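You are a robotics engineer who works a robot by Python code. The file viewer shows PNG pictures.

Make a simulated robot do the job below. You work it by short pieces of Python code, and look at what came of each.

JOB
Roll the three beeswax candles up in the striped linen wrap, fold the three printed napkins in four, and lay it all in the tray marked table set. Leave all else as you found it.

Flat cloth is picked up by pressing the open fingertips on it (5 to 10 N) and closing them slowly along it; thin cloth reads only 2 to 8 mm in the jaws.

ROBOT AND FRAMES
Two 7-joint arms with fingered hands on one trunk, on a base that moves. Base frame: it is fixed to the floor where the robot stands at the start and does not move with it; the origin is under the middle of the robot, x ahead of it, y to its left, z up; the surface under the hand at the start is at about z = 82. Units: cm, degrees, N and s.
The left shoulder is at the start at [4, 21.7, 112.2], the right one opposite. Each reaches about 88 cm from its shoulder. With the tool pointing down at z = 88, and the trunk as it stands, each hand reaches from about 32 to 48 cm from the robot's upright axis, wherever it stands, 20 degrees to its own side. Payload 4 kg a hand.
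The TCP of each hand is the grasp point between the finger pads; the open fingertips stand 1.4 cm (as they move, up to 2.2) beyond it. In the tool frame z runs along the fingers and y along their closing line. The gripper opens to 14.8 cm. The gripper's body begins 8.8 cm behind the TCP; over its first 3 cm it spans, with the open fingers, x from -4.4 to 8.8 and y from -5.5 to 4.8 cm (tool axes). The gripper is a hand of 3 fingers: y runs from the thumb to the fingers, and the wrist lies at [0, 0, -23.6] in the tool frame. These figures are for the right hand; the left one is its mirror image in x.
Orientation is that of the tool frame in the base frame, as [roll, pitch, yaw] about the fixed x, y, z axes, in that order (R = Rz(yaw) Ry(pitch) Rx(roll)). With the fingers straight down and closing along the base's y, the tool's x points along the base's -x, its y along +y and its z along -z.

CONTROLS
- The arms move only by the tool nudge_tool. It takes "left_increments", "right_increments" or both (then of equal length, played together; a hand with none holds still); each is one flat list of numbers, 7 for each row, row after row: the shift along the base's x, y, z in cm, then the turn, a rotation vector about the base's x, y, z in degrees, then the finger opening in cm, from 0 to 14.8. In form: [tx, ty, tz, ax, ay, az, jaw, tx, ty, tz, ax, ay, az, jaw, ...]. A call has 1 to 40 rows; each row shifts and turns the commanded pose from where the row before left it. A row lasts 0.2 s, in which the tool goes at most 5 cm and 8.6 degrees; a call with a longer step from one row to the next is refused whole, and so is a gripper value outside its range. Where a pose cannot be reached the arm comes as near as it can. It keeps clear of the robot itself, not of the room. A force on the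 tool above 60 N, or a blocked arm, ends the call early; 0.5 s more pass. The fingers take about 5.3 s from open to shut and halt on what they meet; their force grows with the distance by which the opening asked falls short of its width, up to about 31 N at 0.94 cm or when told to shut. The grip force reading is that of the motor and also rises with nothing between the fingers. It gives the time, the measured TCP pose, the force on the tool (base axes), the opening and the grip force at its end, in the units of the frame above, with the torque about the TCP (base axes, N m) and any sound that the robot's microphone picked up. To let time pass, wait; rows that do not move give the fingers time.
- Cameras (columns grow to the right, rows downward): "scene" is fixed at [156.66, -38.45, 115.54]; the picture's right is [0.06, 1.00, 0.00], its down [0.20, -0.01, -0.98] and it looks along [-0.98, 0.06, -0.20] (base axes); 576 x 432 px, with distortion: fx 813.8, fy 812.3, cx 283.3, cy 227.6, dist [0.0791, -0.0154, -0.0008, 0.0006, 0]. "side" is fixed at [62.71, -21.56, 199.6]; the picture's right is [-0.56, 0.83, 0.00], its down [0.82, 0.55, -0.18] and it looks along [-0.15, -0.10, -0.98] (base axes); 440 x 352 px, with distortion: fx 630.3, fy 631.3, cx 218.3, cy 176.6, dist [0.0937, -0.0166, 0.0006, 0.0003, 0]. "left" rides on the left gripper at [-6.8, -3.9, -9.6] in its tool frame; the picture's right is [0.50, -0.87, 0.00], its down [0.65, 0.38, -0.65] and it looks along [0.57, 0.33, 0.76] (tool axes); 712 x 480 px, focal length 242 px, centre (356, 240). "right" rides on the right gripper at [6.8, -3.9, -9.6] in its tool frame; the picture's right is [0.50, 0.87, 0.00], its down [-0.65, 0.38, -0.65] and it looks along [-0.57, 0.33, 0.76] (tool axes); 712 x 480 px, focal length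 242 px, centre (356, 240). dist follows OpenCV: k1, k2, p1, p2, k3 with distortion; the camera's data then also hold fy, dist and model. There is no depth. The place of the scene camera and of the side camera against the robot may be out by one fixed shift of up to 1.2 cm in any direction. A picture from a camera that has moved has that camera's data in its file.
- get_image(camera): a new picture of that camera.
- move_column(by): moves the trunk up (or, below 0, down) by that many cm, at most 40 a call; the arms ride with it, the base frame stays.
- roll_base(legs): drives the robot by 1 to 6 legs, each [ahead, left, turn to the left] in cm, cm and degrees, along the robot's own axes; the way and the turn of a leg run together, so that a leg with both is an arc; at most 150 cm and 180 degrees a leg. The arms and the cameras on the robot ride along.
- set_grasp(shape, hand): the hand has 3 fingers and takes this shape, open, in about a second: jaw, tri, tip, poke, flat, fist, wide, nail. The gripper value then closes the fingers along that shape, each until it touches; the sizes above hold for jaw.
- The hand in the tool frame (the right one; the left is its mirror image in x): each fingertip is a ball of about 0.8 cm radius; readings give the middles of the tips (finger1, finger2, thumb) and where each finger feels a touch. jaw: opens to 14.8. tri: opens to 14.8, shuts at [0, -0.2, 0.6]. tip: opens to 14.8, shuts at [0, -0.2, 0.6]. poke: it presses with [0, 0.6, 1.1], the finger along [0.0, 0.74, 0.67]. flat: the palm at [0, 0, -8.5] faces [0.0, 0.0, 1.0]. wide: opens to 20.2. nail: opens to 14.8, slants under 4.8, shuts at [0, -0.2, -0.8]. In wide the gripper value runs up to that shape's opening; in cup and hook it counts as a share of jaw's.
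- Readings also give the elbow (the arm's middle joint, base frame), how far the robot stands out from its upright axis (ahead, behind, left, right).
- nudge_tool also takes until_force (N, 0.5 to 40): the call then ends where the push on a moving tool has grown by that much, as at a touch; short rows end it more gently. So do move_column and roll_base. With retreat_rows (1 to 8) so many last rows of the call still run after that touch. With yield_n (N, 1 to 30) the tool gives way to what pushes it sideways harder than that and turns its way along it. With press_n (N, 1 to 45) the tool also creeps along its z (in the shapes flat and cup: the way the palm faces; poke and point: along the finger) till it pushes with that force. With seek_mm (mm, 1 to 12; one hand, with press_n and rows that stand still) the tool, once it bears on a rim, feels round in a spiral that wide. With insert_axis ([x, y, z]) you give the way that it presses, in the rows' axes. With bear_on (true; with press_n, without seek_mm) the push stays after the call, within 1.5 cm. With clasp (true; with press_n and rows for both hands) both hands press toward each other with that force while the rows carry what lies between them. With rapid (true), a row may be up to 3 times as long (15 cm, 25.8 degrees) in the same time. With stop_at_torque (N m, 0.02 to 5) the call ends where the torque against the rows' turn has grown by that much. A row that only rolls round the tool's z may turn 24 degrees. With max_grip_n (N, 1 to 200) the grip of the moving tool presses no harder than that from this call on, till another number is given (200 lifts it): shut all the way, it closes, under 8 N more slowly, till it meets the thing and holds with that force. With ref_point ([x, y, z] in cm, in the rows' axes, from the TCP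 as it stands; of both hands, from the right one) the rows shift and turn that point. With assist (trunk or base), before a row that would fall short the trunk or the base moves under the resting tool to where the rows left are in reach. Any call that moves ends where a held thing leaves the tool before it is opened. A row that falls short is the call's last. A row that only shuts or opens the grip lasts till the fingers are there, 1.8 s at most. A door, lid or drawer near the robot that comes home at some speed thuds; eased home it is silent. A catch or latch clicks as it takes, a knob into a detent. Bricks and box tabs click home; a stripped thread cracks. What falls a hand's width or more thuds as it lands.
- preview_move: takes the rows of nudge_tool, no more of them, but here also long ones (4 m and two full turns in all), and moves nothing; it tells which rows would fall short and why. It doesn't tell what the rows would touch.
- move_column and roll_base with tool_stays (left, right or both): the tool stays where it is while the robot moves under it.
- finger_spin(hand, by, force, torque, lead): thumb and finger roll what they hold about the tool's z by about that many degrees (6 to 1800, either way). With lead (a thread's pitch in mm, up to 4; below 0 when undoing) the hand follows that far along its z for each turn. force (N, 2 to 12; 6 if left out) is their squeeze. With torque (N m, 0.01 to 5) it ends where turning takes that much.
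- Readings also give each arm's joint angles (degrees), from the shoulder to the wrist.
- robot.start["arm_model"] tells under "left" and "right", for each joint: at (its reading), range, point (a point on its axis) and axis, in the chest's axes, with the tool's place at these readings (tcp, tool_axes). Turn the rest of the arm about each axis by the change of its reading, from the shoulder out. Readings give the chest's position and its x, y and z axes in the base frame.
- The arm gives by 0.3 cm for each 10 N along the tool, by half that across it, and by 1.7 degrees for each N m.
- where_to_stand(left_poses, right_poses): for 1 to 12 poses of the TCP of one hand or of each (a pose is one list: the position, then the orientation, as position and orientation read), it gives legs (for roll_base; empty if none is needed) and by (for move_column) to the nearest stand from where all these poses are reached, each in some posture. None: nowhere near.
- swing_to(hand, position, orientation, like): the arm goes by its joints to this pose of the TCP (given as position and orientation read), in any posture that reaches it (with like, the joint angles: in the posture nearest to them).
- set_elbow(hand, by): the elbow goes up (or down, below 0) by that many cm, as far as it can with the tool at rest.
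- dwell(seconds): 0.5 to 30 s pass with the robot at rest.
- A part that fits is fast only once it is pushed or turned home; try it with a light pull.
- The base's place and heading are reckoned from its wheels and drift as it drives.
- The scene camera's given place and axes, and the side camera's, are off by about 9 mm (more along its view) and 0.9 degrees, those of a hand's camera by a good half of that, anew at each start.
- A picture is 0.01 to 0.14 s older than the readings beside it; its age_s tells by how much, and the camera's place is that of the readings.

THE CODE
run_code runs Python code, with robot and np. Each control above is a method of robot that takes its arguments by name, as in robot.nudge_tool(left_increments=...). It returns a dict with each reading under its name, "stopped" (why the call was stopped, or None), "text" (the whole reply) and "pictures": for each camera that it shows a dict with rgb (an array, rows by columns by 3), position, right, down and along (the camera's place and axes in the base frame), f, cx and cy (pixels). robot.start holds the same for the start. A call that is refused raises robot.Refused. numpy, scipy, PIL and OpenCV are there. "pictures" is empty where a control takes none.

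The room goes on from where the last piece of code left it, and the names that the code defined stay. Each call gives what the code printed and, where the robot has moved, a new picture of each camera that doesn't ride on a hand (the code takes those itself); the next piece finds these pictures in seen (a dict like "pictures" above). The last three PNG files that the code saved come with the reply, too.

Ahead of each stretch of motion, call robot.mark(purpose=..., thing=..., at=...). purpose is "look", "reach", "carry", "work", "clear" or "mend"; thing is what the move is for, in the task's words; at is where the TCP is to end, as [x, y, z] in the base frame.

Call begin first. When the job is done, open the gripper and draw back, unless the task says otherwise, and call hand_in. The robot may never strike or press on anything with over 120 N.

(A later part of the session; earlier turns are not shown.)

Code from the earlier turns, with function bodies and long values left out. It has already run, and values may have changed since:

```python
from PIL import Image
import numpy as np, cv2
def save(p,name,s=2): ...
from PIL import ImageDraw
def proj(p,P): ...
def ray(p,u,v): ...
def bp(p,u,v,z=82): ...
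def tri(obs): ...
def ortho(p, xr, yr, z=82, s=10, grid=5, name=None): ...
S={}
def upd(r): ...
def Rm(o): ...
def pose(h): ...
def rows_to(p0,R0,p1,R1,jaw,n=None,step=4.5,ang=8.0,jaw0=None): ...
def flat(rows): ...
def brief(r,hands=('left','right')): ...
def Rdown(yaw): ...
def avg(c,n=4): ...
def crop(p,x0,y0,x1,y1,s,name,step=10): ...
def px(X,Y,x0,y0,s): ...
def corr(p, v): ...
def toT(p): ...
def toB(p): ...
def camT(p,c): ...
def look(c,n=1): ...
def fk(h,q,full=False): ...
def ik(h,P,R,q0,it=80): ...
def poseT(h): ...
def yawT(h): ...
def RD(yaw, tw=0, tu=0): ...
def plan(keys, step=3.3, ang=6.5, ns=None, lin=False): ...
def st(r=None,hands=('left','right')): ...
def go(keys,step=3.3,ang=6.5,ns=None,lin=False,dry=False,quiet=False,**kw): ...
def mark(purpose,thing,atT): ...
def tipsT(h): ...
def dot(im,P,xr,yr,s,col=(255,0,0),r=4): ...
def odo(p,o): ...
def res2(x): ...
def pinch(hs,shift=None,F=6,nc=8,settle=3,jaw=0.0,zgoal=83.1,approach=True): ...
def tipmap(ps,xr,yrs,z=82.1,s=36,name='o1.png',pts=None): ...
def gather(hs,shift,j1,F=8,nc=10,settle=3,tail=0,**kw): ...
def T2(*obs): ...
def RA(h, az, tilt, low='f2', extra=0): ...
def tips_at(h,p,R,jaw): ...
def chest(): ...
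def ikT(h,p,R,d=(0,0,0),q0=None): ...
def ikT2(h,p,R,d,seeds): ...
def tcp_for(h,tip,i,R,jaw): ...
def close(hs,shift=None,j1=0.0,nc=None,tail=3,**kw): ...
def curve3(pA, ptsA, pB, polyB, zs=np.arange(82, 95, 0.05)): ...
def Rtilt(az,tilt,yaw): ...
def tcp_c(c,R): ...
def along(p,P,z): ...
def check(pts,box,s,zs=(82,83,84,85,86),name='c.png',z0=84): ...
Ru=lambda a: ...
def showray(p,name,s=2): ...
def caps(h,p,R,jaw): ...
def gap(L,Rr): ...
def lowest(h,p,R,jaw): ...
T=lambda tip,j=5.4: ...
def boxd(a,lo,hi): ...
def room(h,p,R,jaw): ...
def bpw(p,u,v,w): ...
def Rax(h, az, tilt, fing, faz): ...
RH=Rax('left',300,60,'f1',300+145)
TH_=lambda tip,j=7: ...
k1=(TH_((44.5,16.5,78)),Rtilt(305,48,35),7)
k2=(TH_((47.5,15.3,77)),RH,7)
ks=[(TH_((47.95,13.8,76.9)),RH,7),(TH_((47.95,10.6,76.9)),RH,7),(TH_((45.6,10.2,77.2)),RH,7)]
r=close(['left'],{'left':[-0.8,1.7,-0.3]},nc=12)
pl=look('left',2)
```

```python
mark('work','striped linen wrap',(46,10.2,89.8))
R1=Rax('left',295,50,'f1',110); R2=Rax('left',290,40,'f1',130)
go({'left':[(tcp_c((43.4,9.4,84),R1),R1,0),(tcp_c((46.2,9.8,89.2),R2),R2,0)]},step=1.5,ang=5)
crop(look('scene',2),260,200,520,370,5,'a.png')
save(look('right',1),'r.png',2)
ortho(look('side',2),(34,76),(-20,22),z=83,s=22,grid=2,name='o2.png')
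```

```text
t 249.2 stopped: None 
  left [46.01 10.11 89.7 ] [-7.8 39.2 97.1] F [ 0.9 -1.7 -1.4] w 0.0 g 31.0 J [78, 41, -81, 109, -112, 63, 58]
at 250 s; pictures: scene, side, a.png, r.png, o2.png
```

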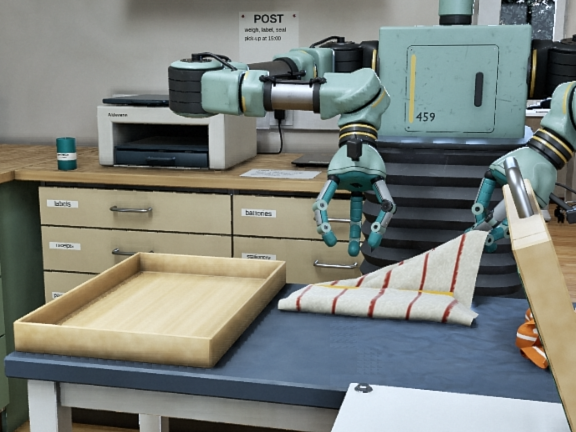

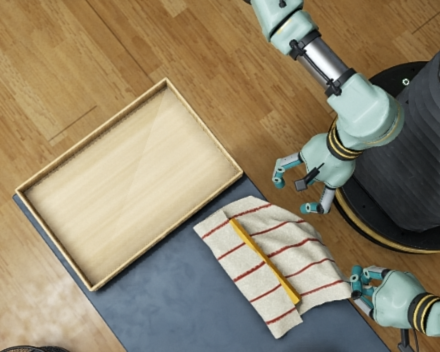

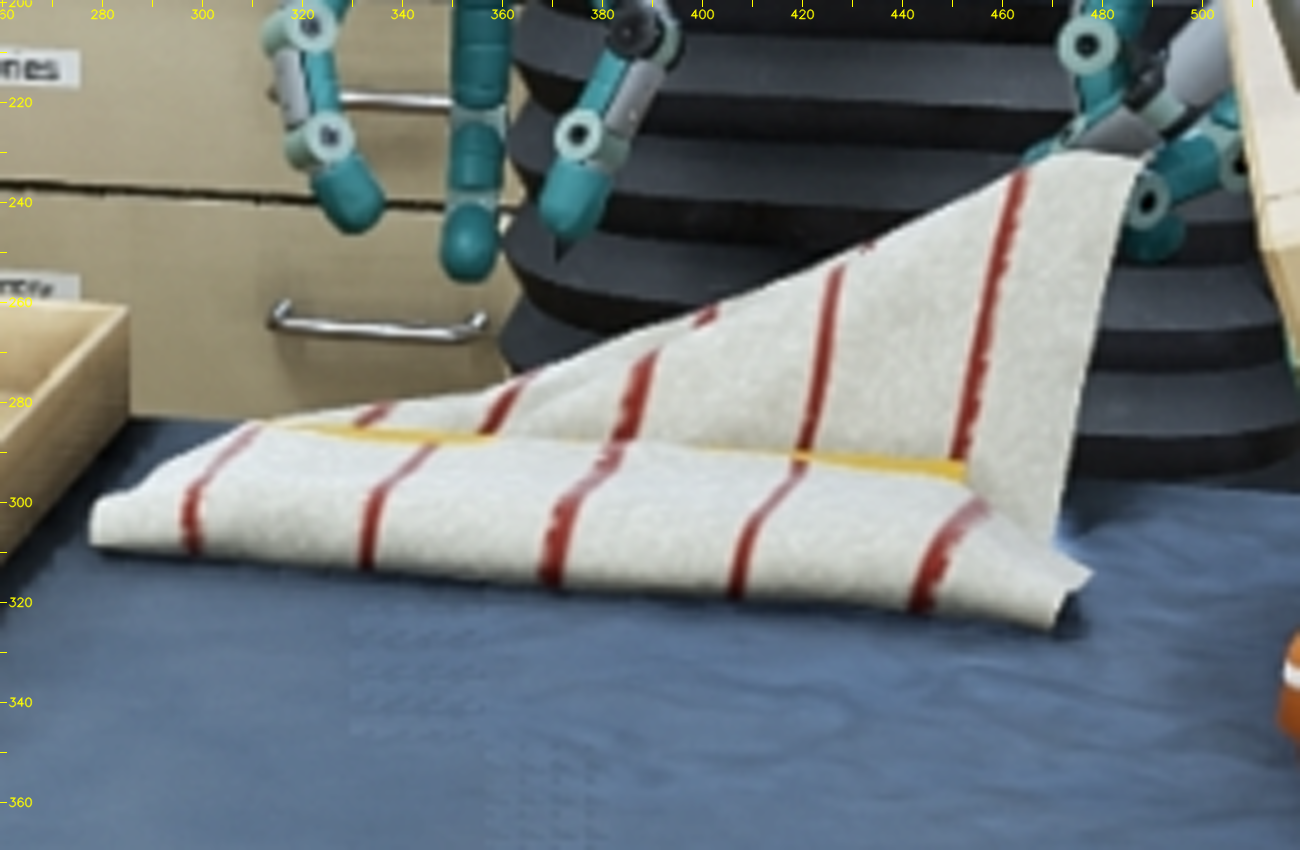

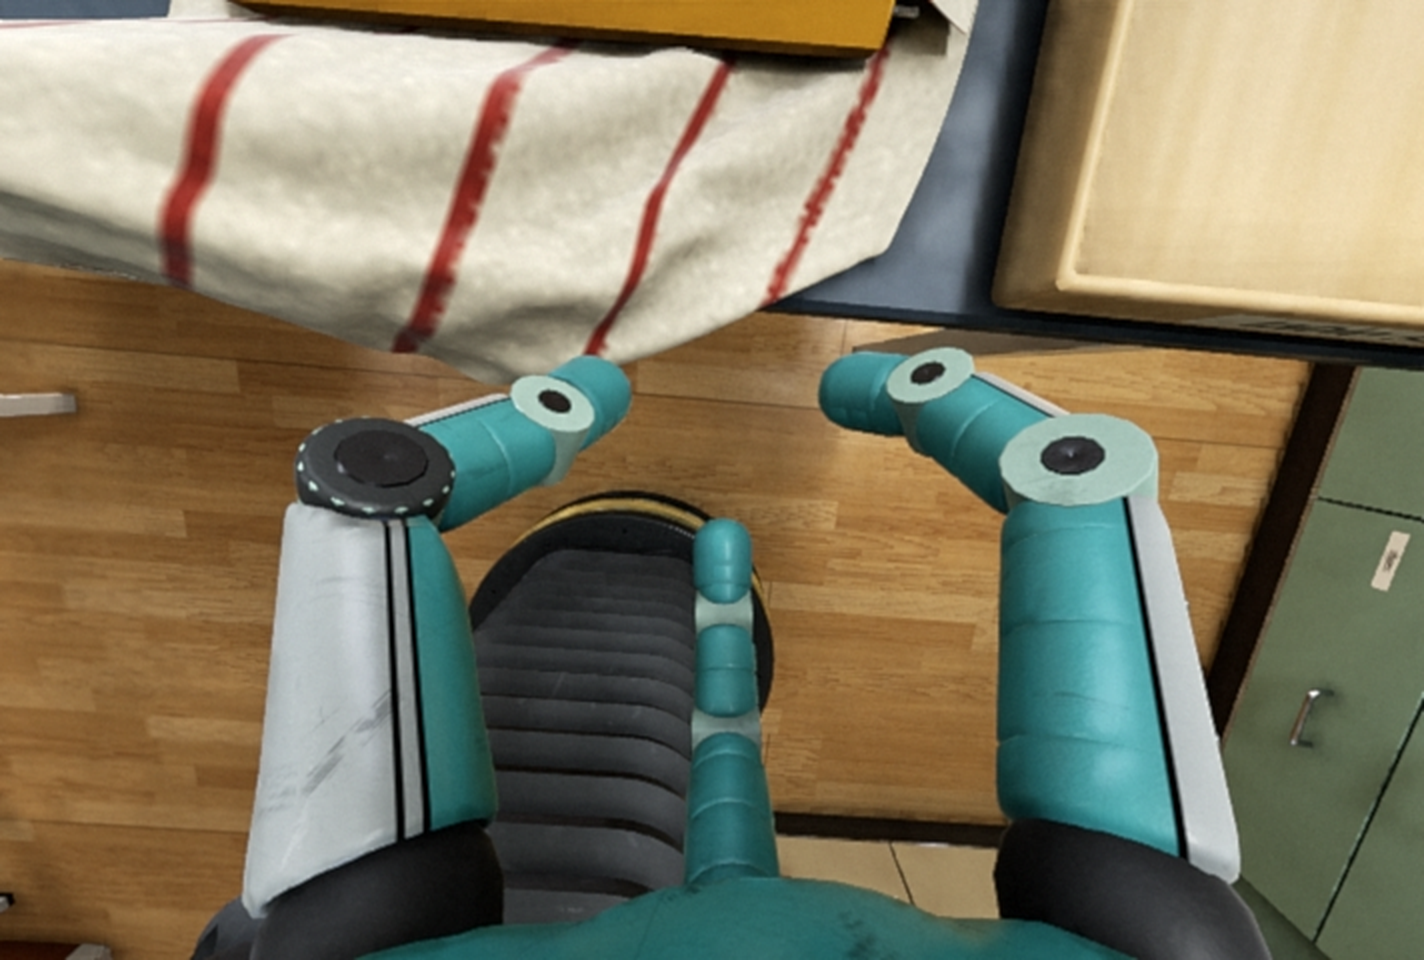

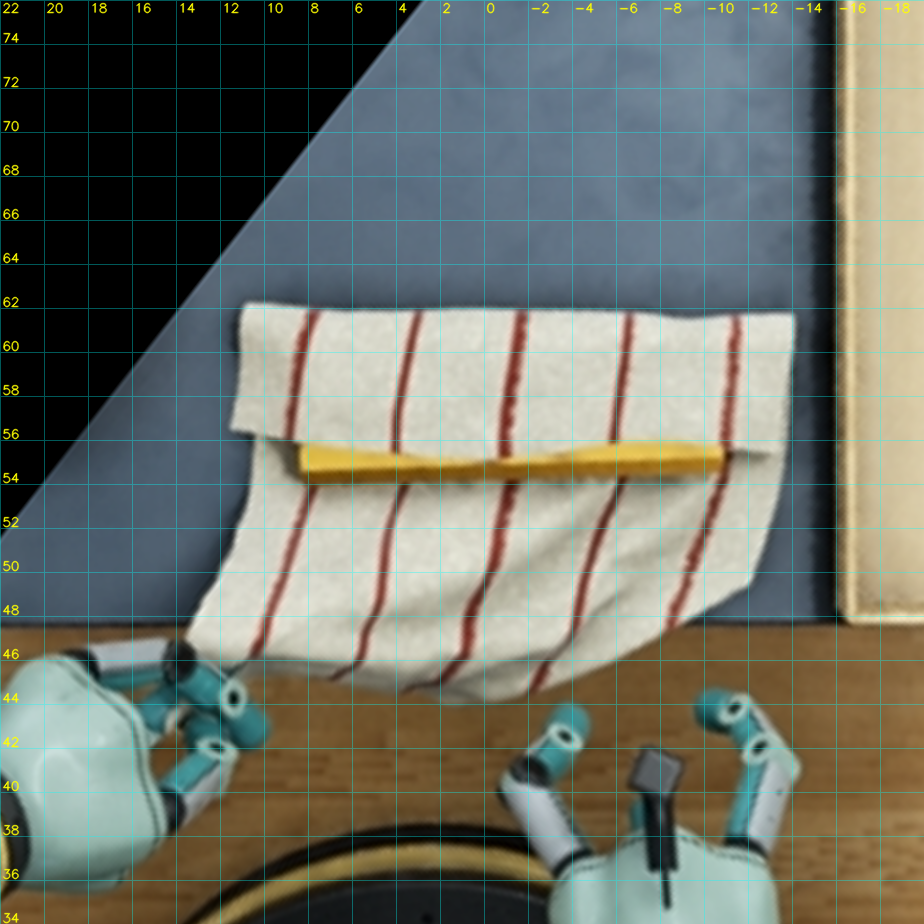

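```python
pl=look('left',3); save(pl,'l.png',2); print(pl['position'])
crop(pl,150,0,450,200,4,'a.png')
```

```text
[47.33 21.83 93.14]
at 250 s; pictures: l.png, a.png
```

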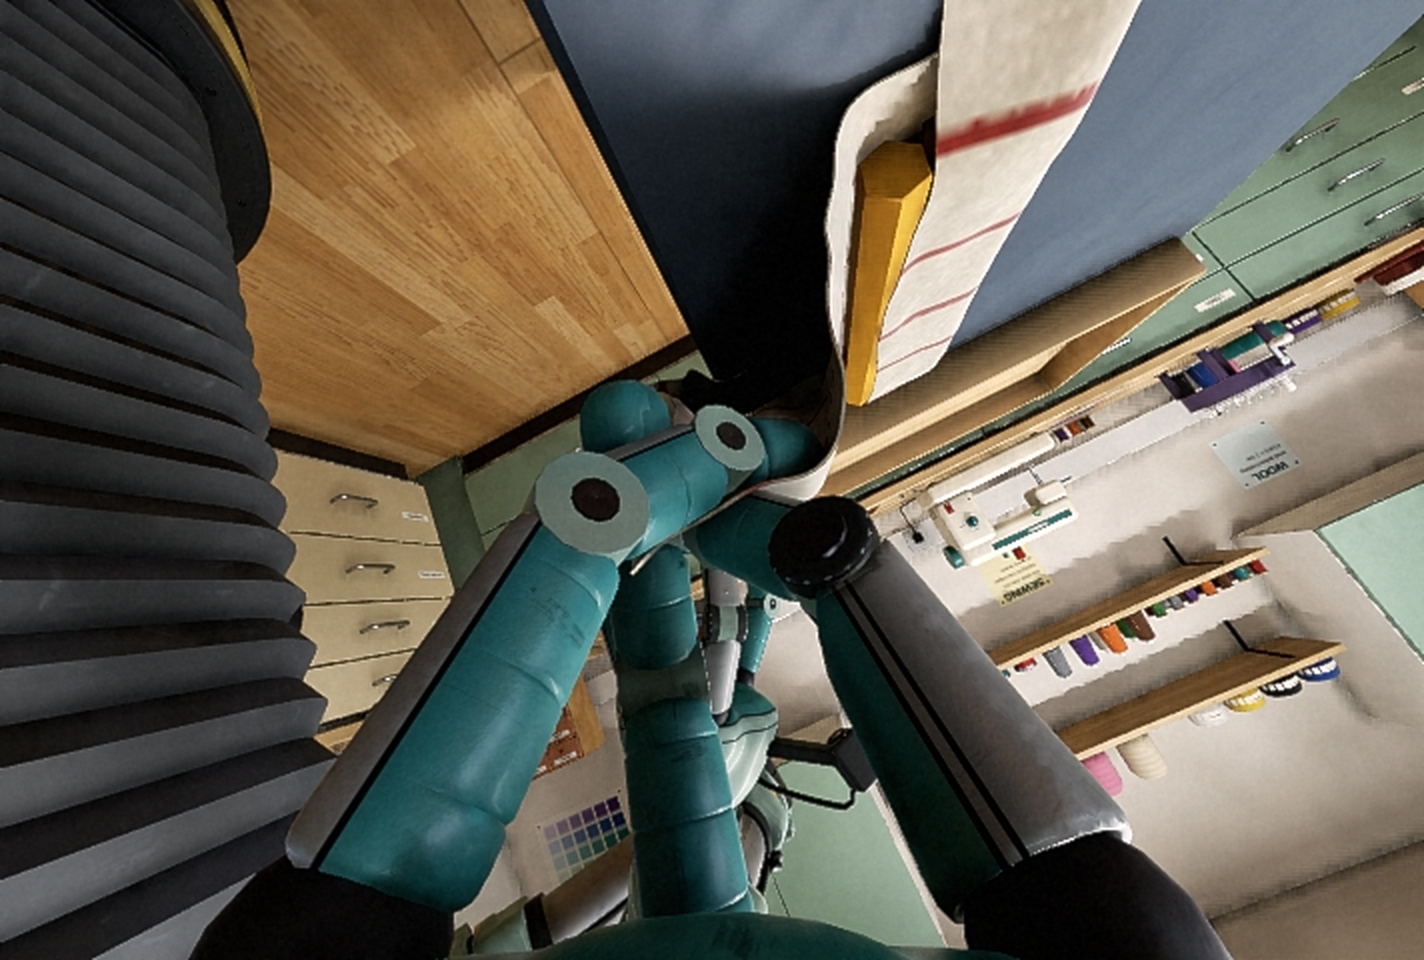

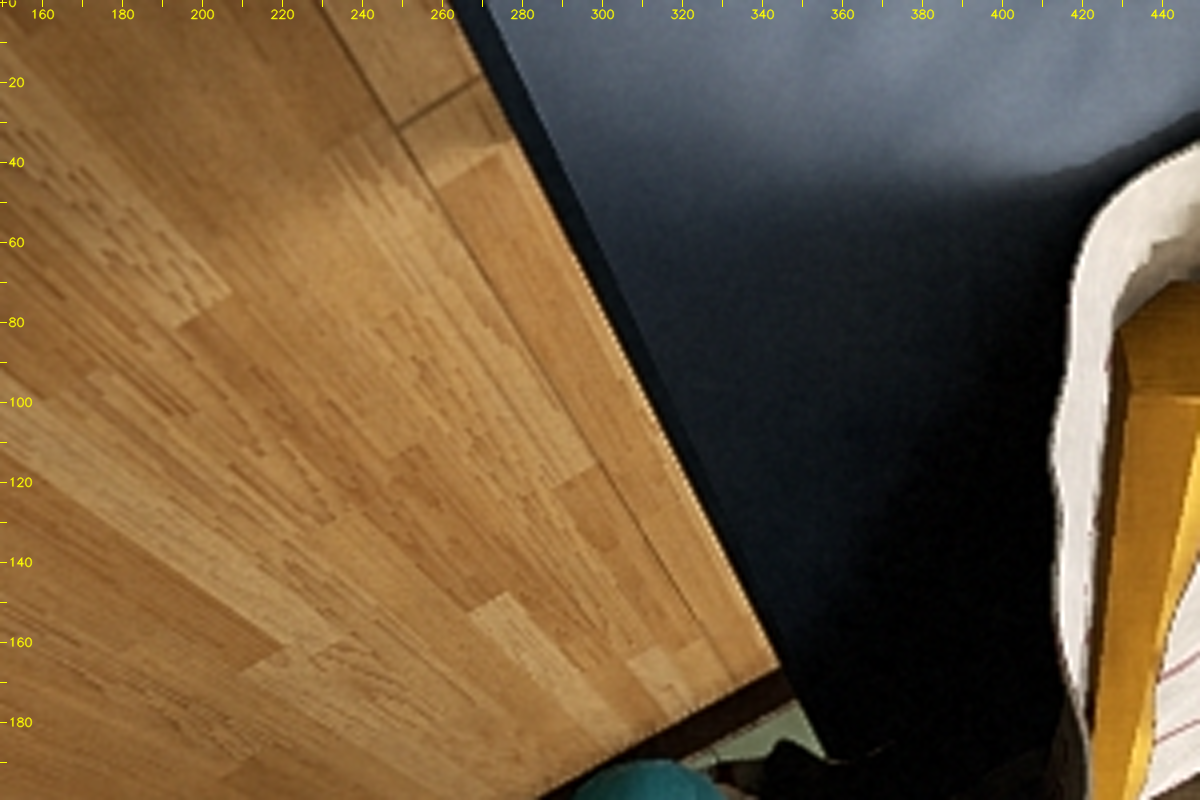

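```python
pl=look('left',10)
def bright(p,g=0.4):
    q=dict(p); q['rgb']=(255*(p['rgb']/255.)**g).astype(np.uint8); return q
crop(bright(pl),310,150,440,240,10,'a.png')
for nm,(X,Y) in {'a':(346,185),'b':(372,186),'c':(330,192)}.items():
    print(nm,[bp(pl,X,Y,z).round(1).tolist() for z in (81,82.1,83)])
```

```text
a [[46.4, -1.4, 81.0], [46.5, 0.7, 82.1], [46.5, 2.5, 83.0]]
b [[48.9, -4.6, 81.0], [48.8, -2.2, 82.1], [48.7, -0.2, 83.0]]
c [[44.6, -1.1, 81.0], [44.8, 1.0, 82.1], [45.0, 2.7, 83.0]]
at 250 s; pictures: a.png
```

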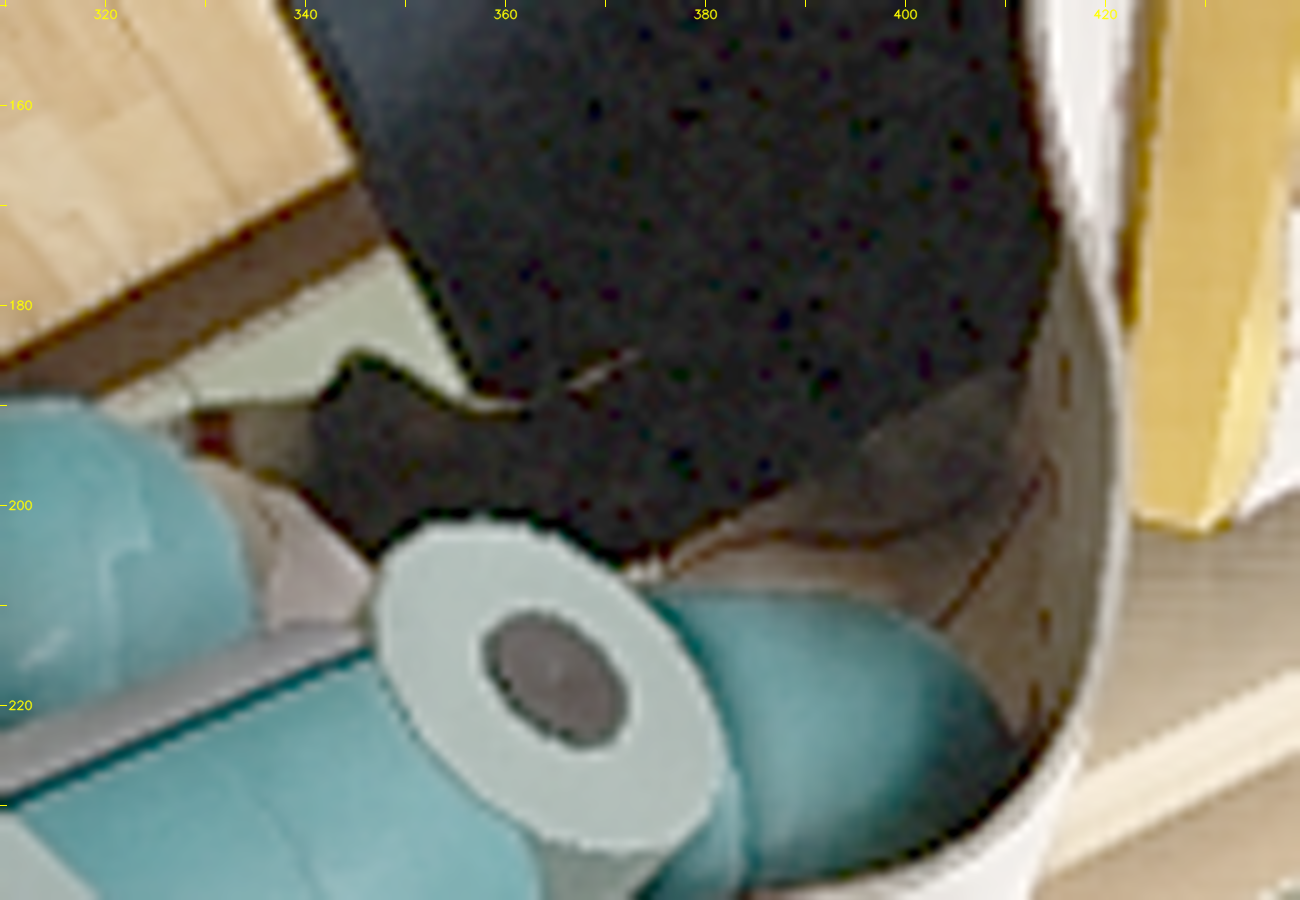

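```python
pr=look('right',3); pt=look('side',4); ps=look('scene',2)
crop(pt,225,175,365,315,8,'a.png')
crop(pr,0,100,460,220,3,'b.png')
def otri(P,z0,p,uv):
    a=proj(pt,np.array([P[0],P[1],z0])); X,e=tri([(pt,a[0],a[1]),(p,uv[0],uv[1])]); return X.round(2),e
print('s4',otri((45.2,6.8),83,pr,(90,143)))
print('s3',otri((44.7,3.3),83,pr,(201,176)))
print('apex',otri((44.1,0.3),83,pr,(255,193)))
print('s2',otri((44.6,-2.2),83,pr,(297,178)))
print('s1',otri((47.5,-8.4),83,pr,(385,151)))
```

```text
s4 (array([45.65,  6.56, 86.92]), [0.24, 0.24])
s3 (array([44.51,  3.35, 83.38]), [0.26, 0.26])
apex (array([43.64,  0.4 , 82.  ]), [0.28, 0.28])
s2 (array([44.55, -2.33, 81.98]), [0.19, 0.19])
s1 (array([47.2 , -8.56, 81.18]), [0.05, 0.05])
at 250 s; pictures: a.png, b.png
```

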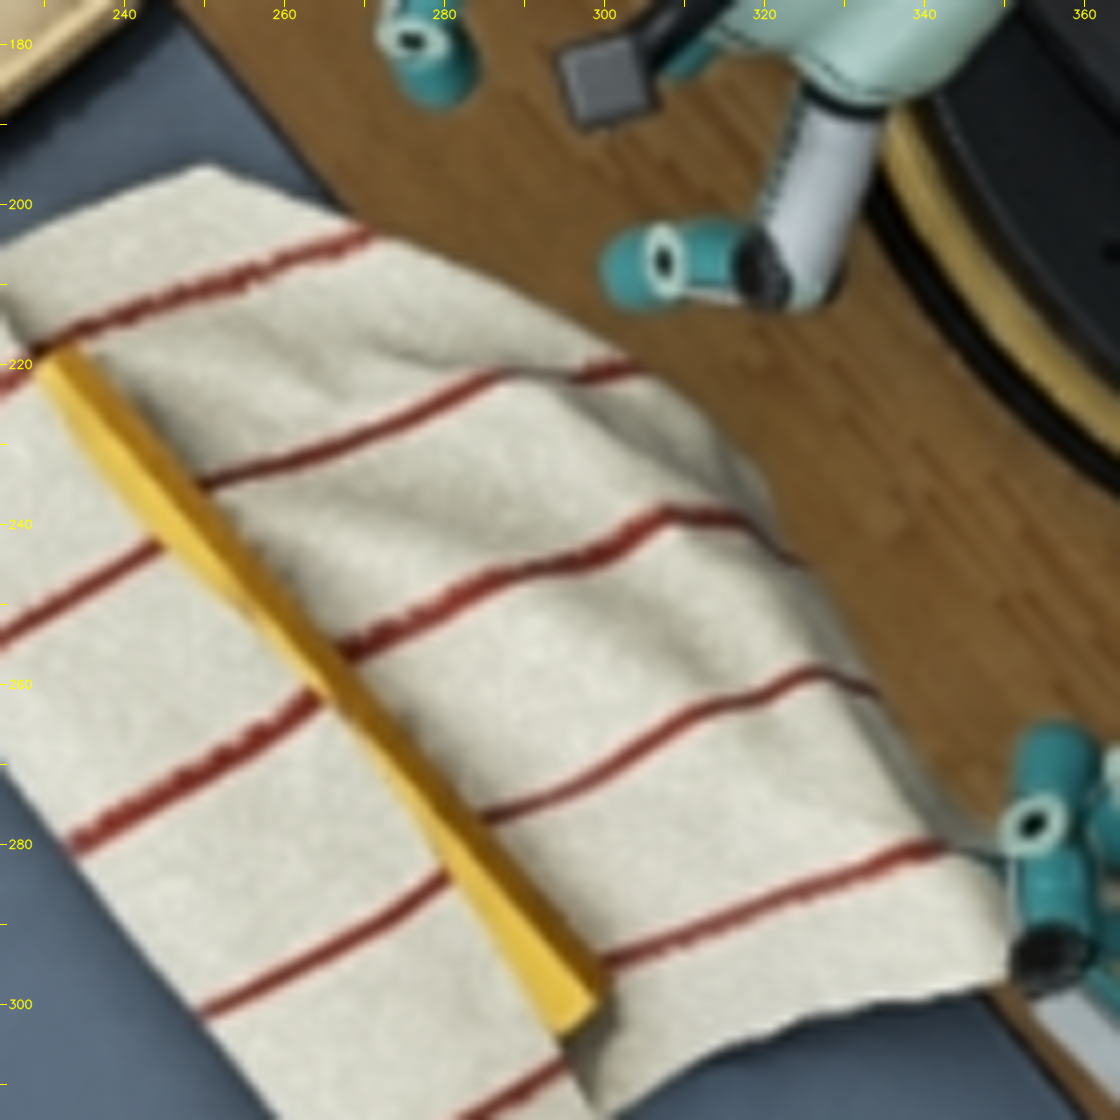

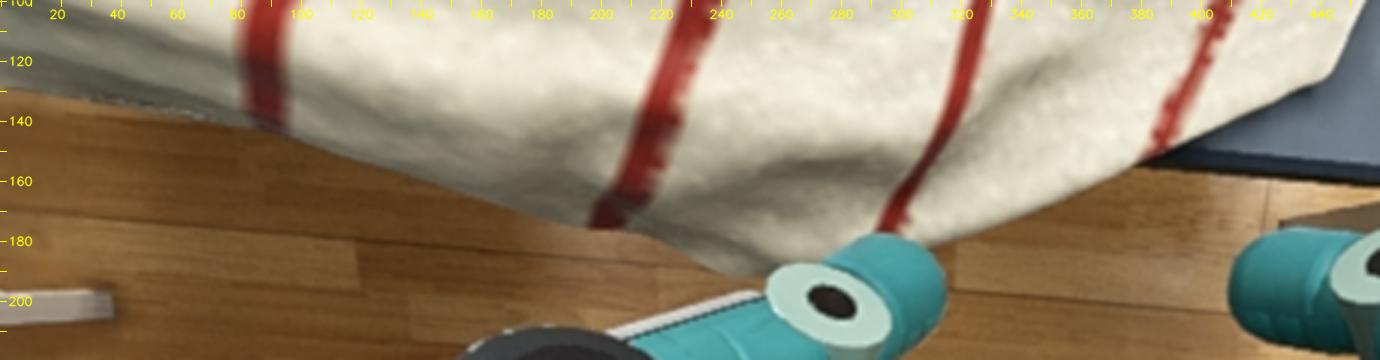

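```python
mark('work','striped linen wrap',(58,9.3,92))
R3=Rax('left',285,35,'f1',155); R4=Rax('left',275,30,'f1',175); R5=Rax('left',265,28,'f1',190)
go({'left':[(tcp_c((50,9.4,91.6),R3),R3,0),(tcp_c((54.3,9.0,92.6),R4),R4,0),(tcp_c((58.3,8.8,91.6),R5),R5,0)]},step=1.6,ang=6)
crop(look('scene',2),260,190,520,360,5,'a.png')
save(look('right',1),'r.png',2)
ortho(look('side',2),(34,76),(-20,22),z=83,s=22,grid=2,name='o2.png')
```

```text
t 252.6 stopped: None 
  left [58.45  9.01 92.11] [ 27.    7.1 161.6] F [ 0.8 -0.4 -0.1] w 0.0 g 31.1 J [89, 14, -84, 48, -99, 95, 73]
at 253 s; pictures: scene, side, a.png, r.png, o2.png
```

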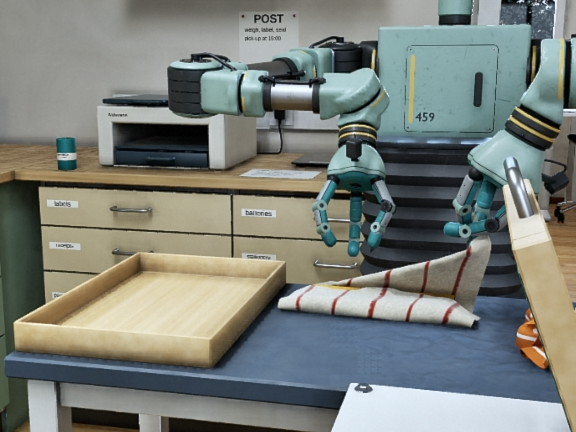

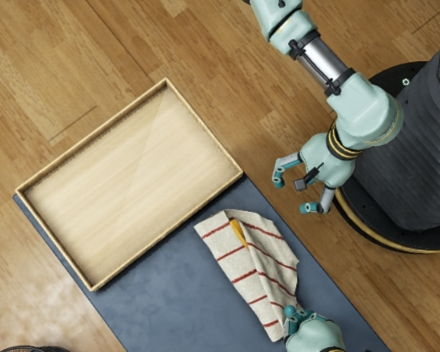

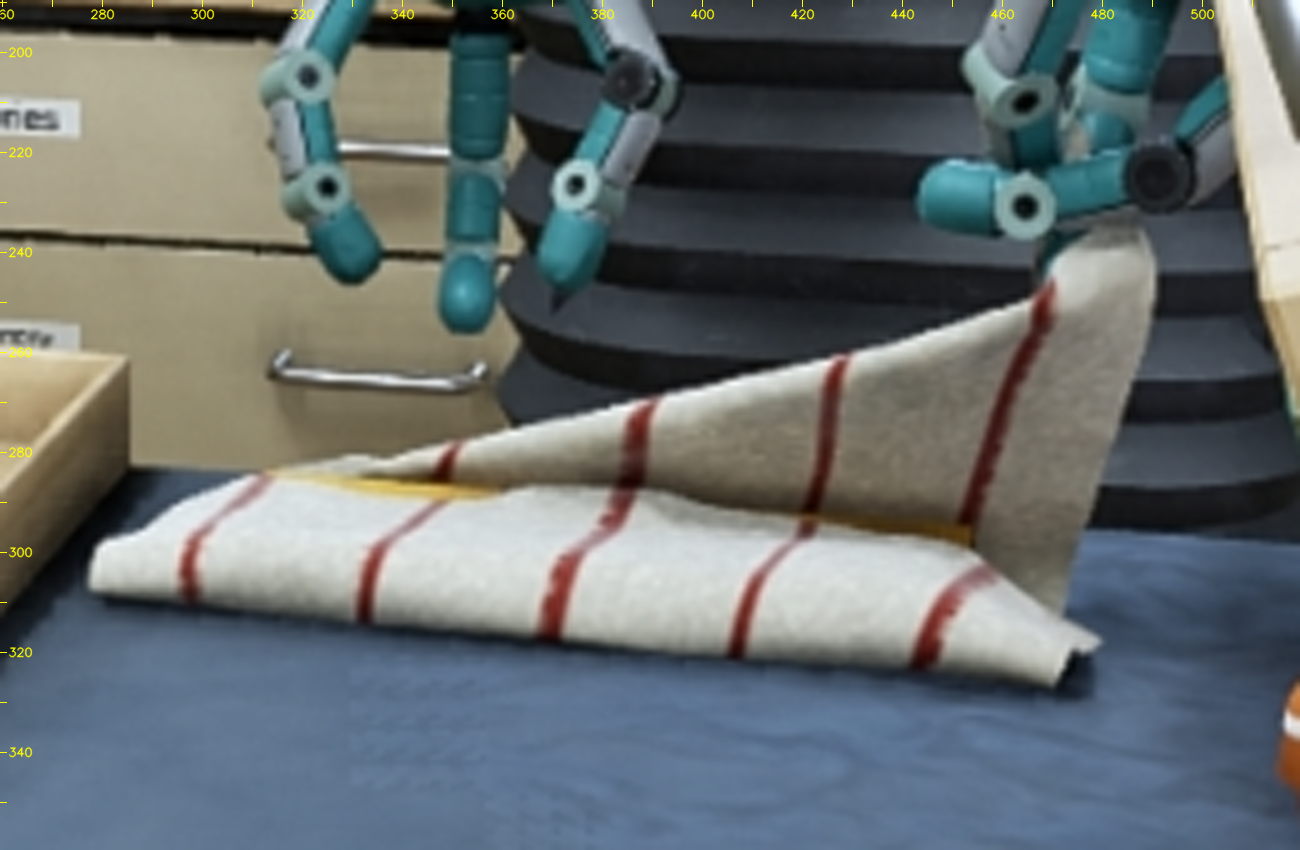

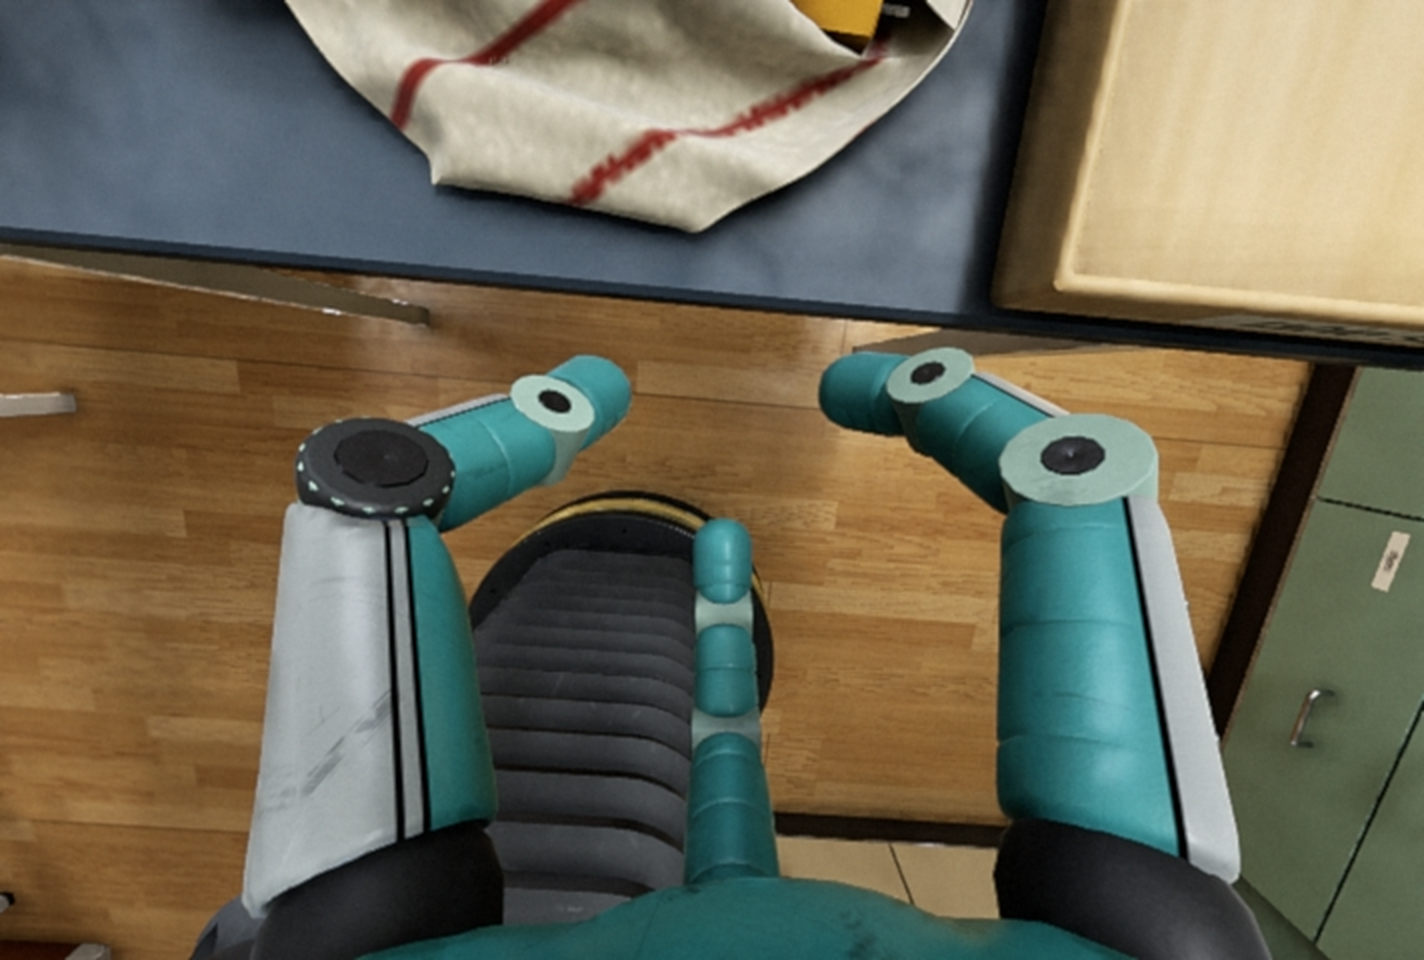

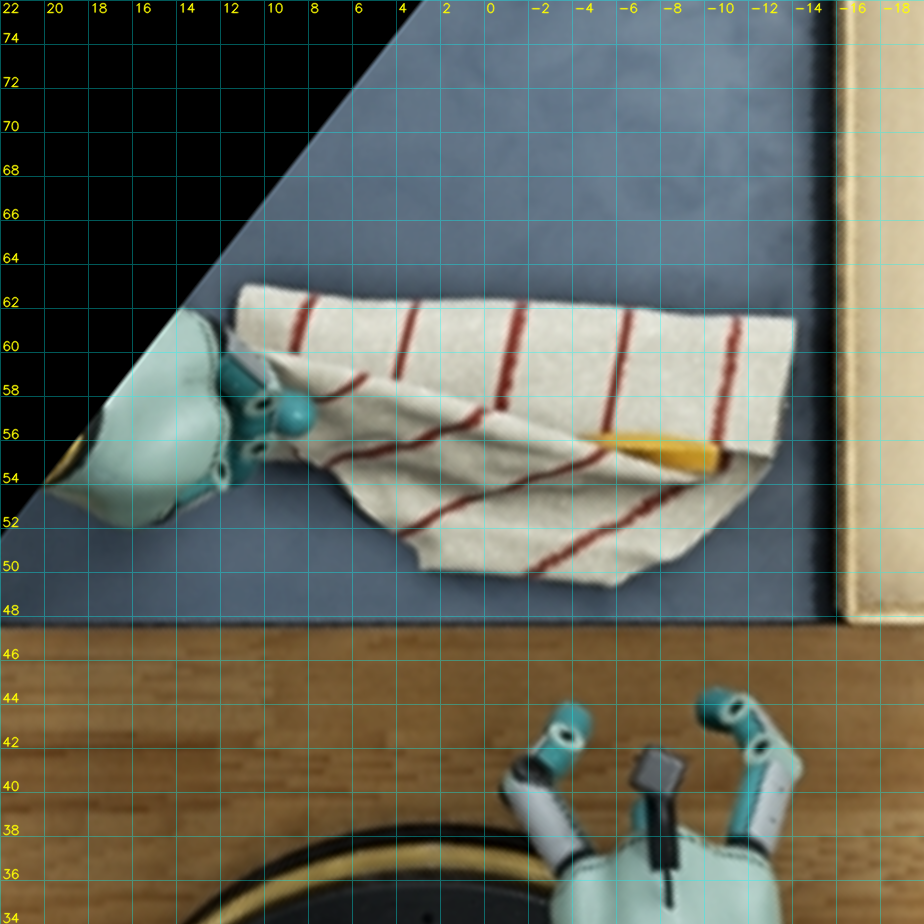

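```python
pr=look('right',3); pt=look('side',4); ps=look('scene',2); pl=look('left',3)
save(pl,'l.png',2)
crop(pr,130,0,500,140,4,'b.png')
ortho(pt,(44,64),(-16,14),z=83,s=44,grid=1,name='o2.png')
print('right end',otri((49.4,-5.7),83,pr,(350,116)))
print('s1',otri((49.85,-2.2),83,pr,(287,101)))
print('left end',otri((50.2,2.95),83,pr,(217,92)))
print('s2',otri((51.6,3.8),83,pr,(199,63)))
print('tray corner',otri((48.2,-16.4),85.4,pr,(530,146)), S['left_fingertips'])
```

```text
right end (array([49.21, -5.83, 81.6 ]), [0.08, 0.08])
s1 (array([49.64, -2.  , 82.48]), [0.25, 0.25])
left end (array([49.93,  3.07, 81.63]), [0.1, 0.1])
s2 (array([51.4 ,  3.91, 82.05]), [0.11, 0.11])
tray corner (array([ 47.92, -16.6 ,  84.8 ]), [0.21, 0.21]) [[0.24, -2.16, -0.65], [-3.02, 0.02, -1.28], [-0.01, 1.94, -0.69]]
at 253 s; pictures: l.png, b.png, o2.png
```

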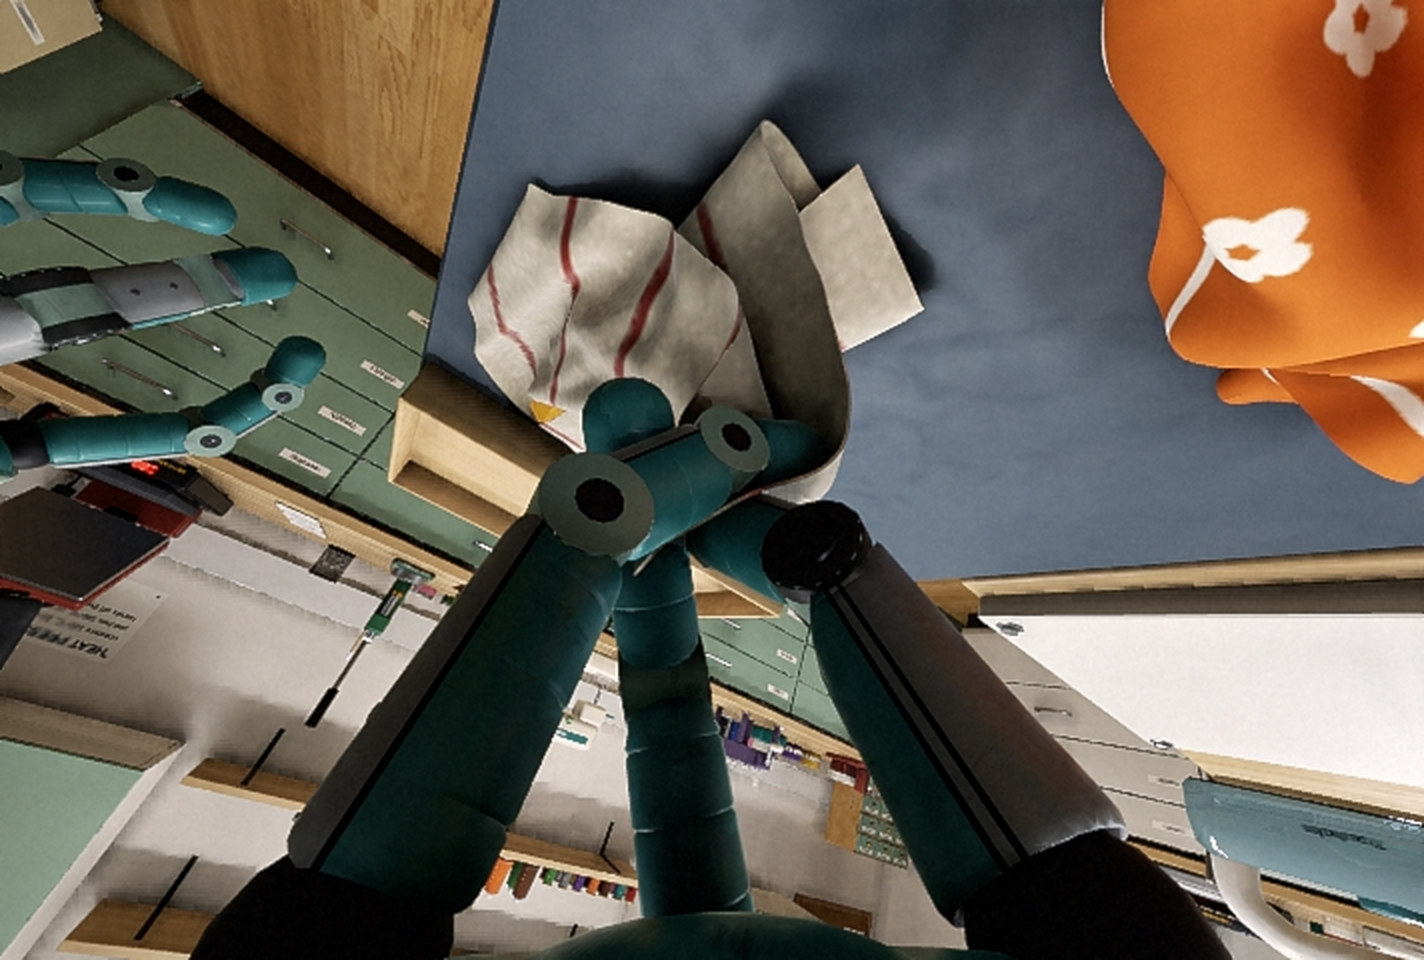

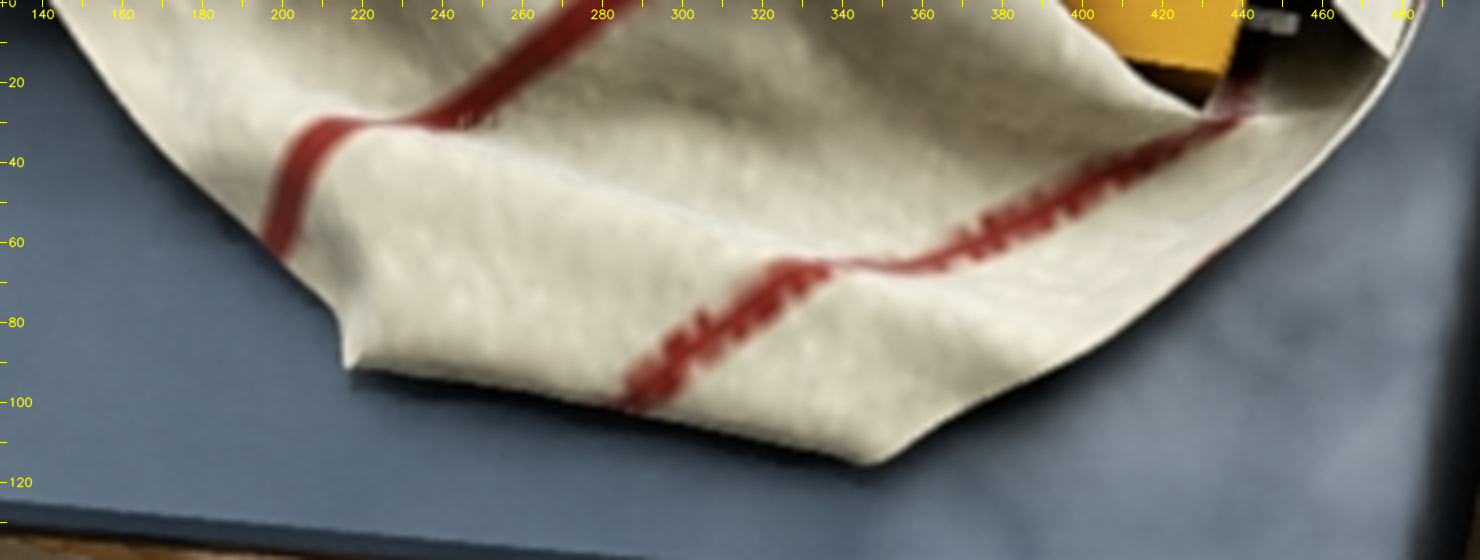

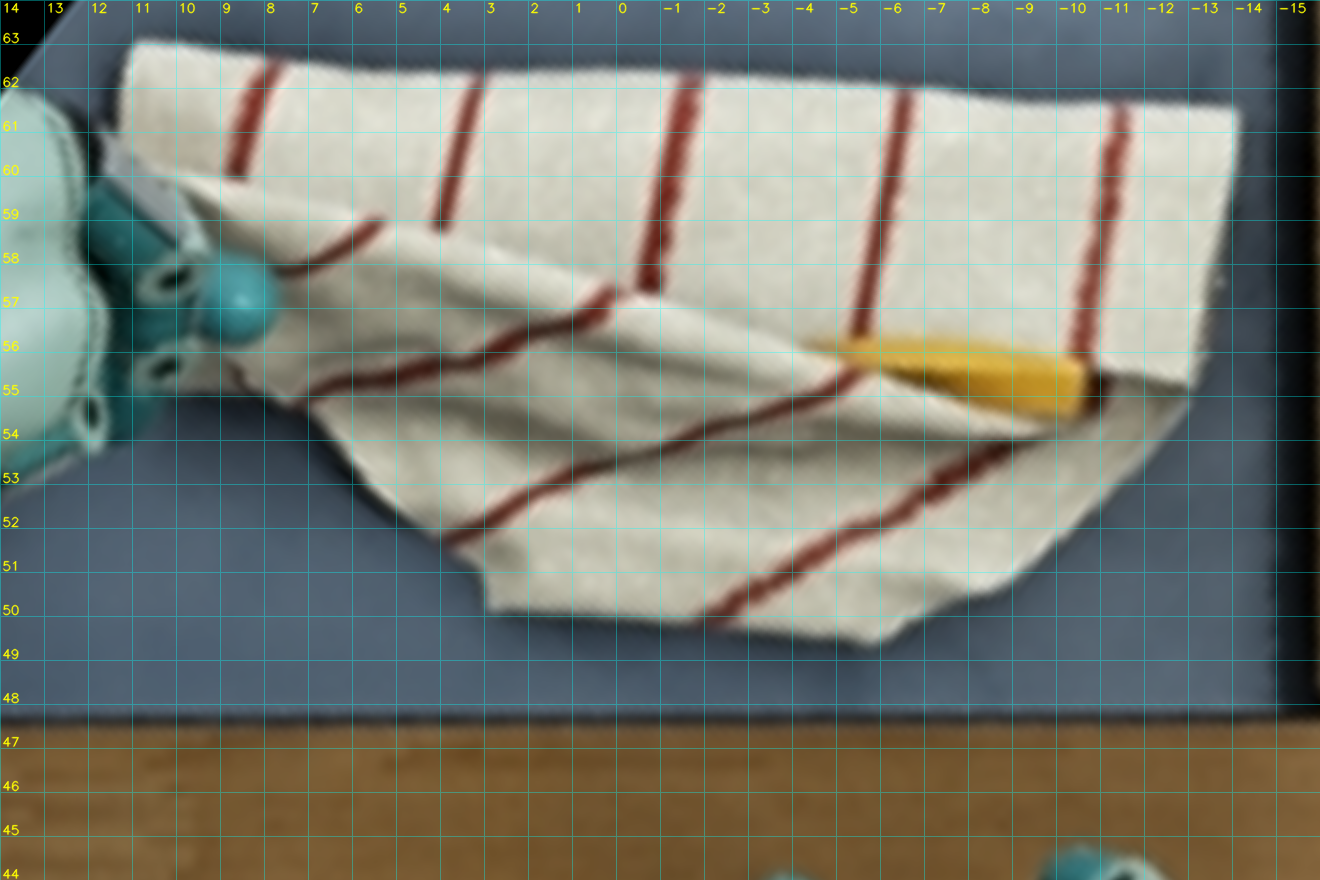

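```python
def check2(p,pts,box,s,zs=(82,83,84,85),name='c.png',z0=83,g=1):
    x0,y0,x1,y1=box
    rgb=(255*(p['rgb']/255.)**g).astype(np.uint8)
    im=Image.fromarray(rgb[y0:y1,x0:x1]).resize(((x1-x0)*s,(y1-y0)*s),Image.BICUBIC); d=ImageDraw.Draw(im)
    for P in pts:
        for z in zs:
            uv=proj(p,along(pt,[P[0],P[1],z0],z)); X,Y=(uv[0]+.5-x0)*s,(uv[1]+.5-y0)*s
            if np.isfinite(X): d.ellipse([X-2,Y-2,X+2,Y+2],fill=(255,0,255)); d.text((X+4,Y-5),'%g'%z,fill=(0,255,255))
    im.save(name)
# fingertip positions as seen by the fixed cameras, against the reckoned ones
im=Image.fromarray(pt['rgb'][160:230,255:335]).resize((80*12,70*12),Image.BICUBIC); d=ImageDraw.Draw(im)
for t in tipsT('right'):
    uv=proj(pt,t); X,Y=(uv[0]+.5-255)*12,(uv[1]+.5-160)*12; rr=0.8/(200-t[2])*631*12
    d.ellipse([X-rr,Y-rr,X+rr,Y+rr],outline=(255,0,255))
im.save('d.png')
check2(pr,[(50.7,-8.8),(52,-10.2),(53.5,-11.7),(49.4,-5.7),(49.85,-2.2),(50.2,2.95),(51.6,3.8),(53,5.7),(47.6,-12),(47.6,4)],(130,0,500,170),4)
check2(pl,[(49.4,-5.7),(49.85,-2.2),(50.2,2.95),(51.6,3.8),(53,5.7),(54.8,7.1),(47.6,4),(63,11)],(200,40,480,230),5,name='e.png',zs=(82,83,84,85,86,87))
```

```text
at 253 s; pictures: d.png, c.png, e.png
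```

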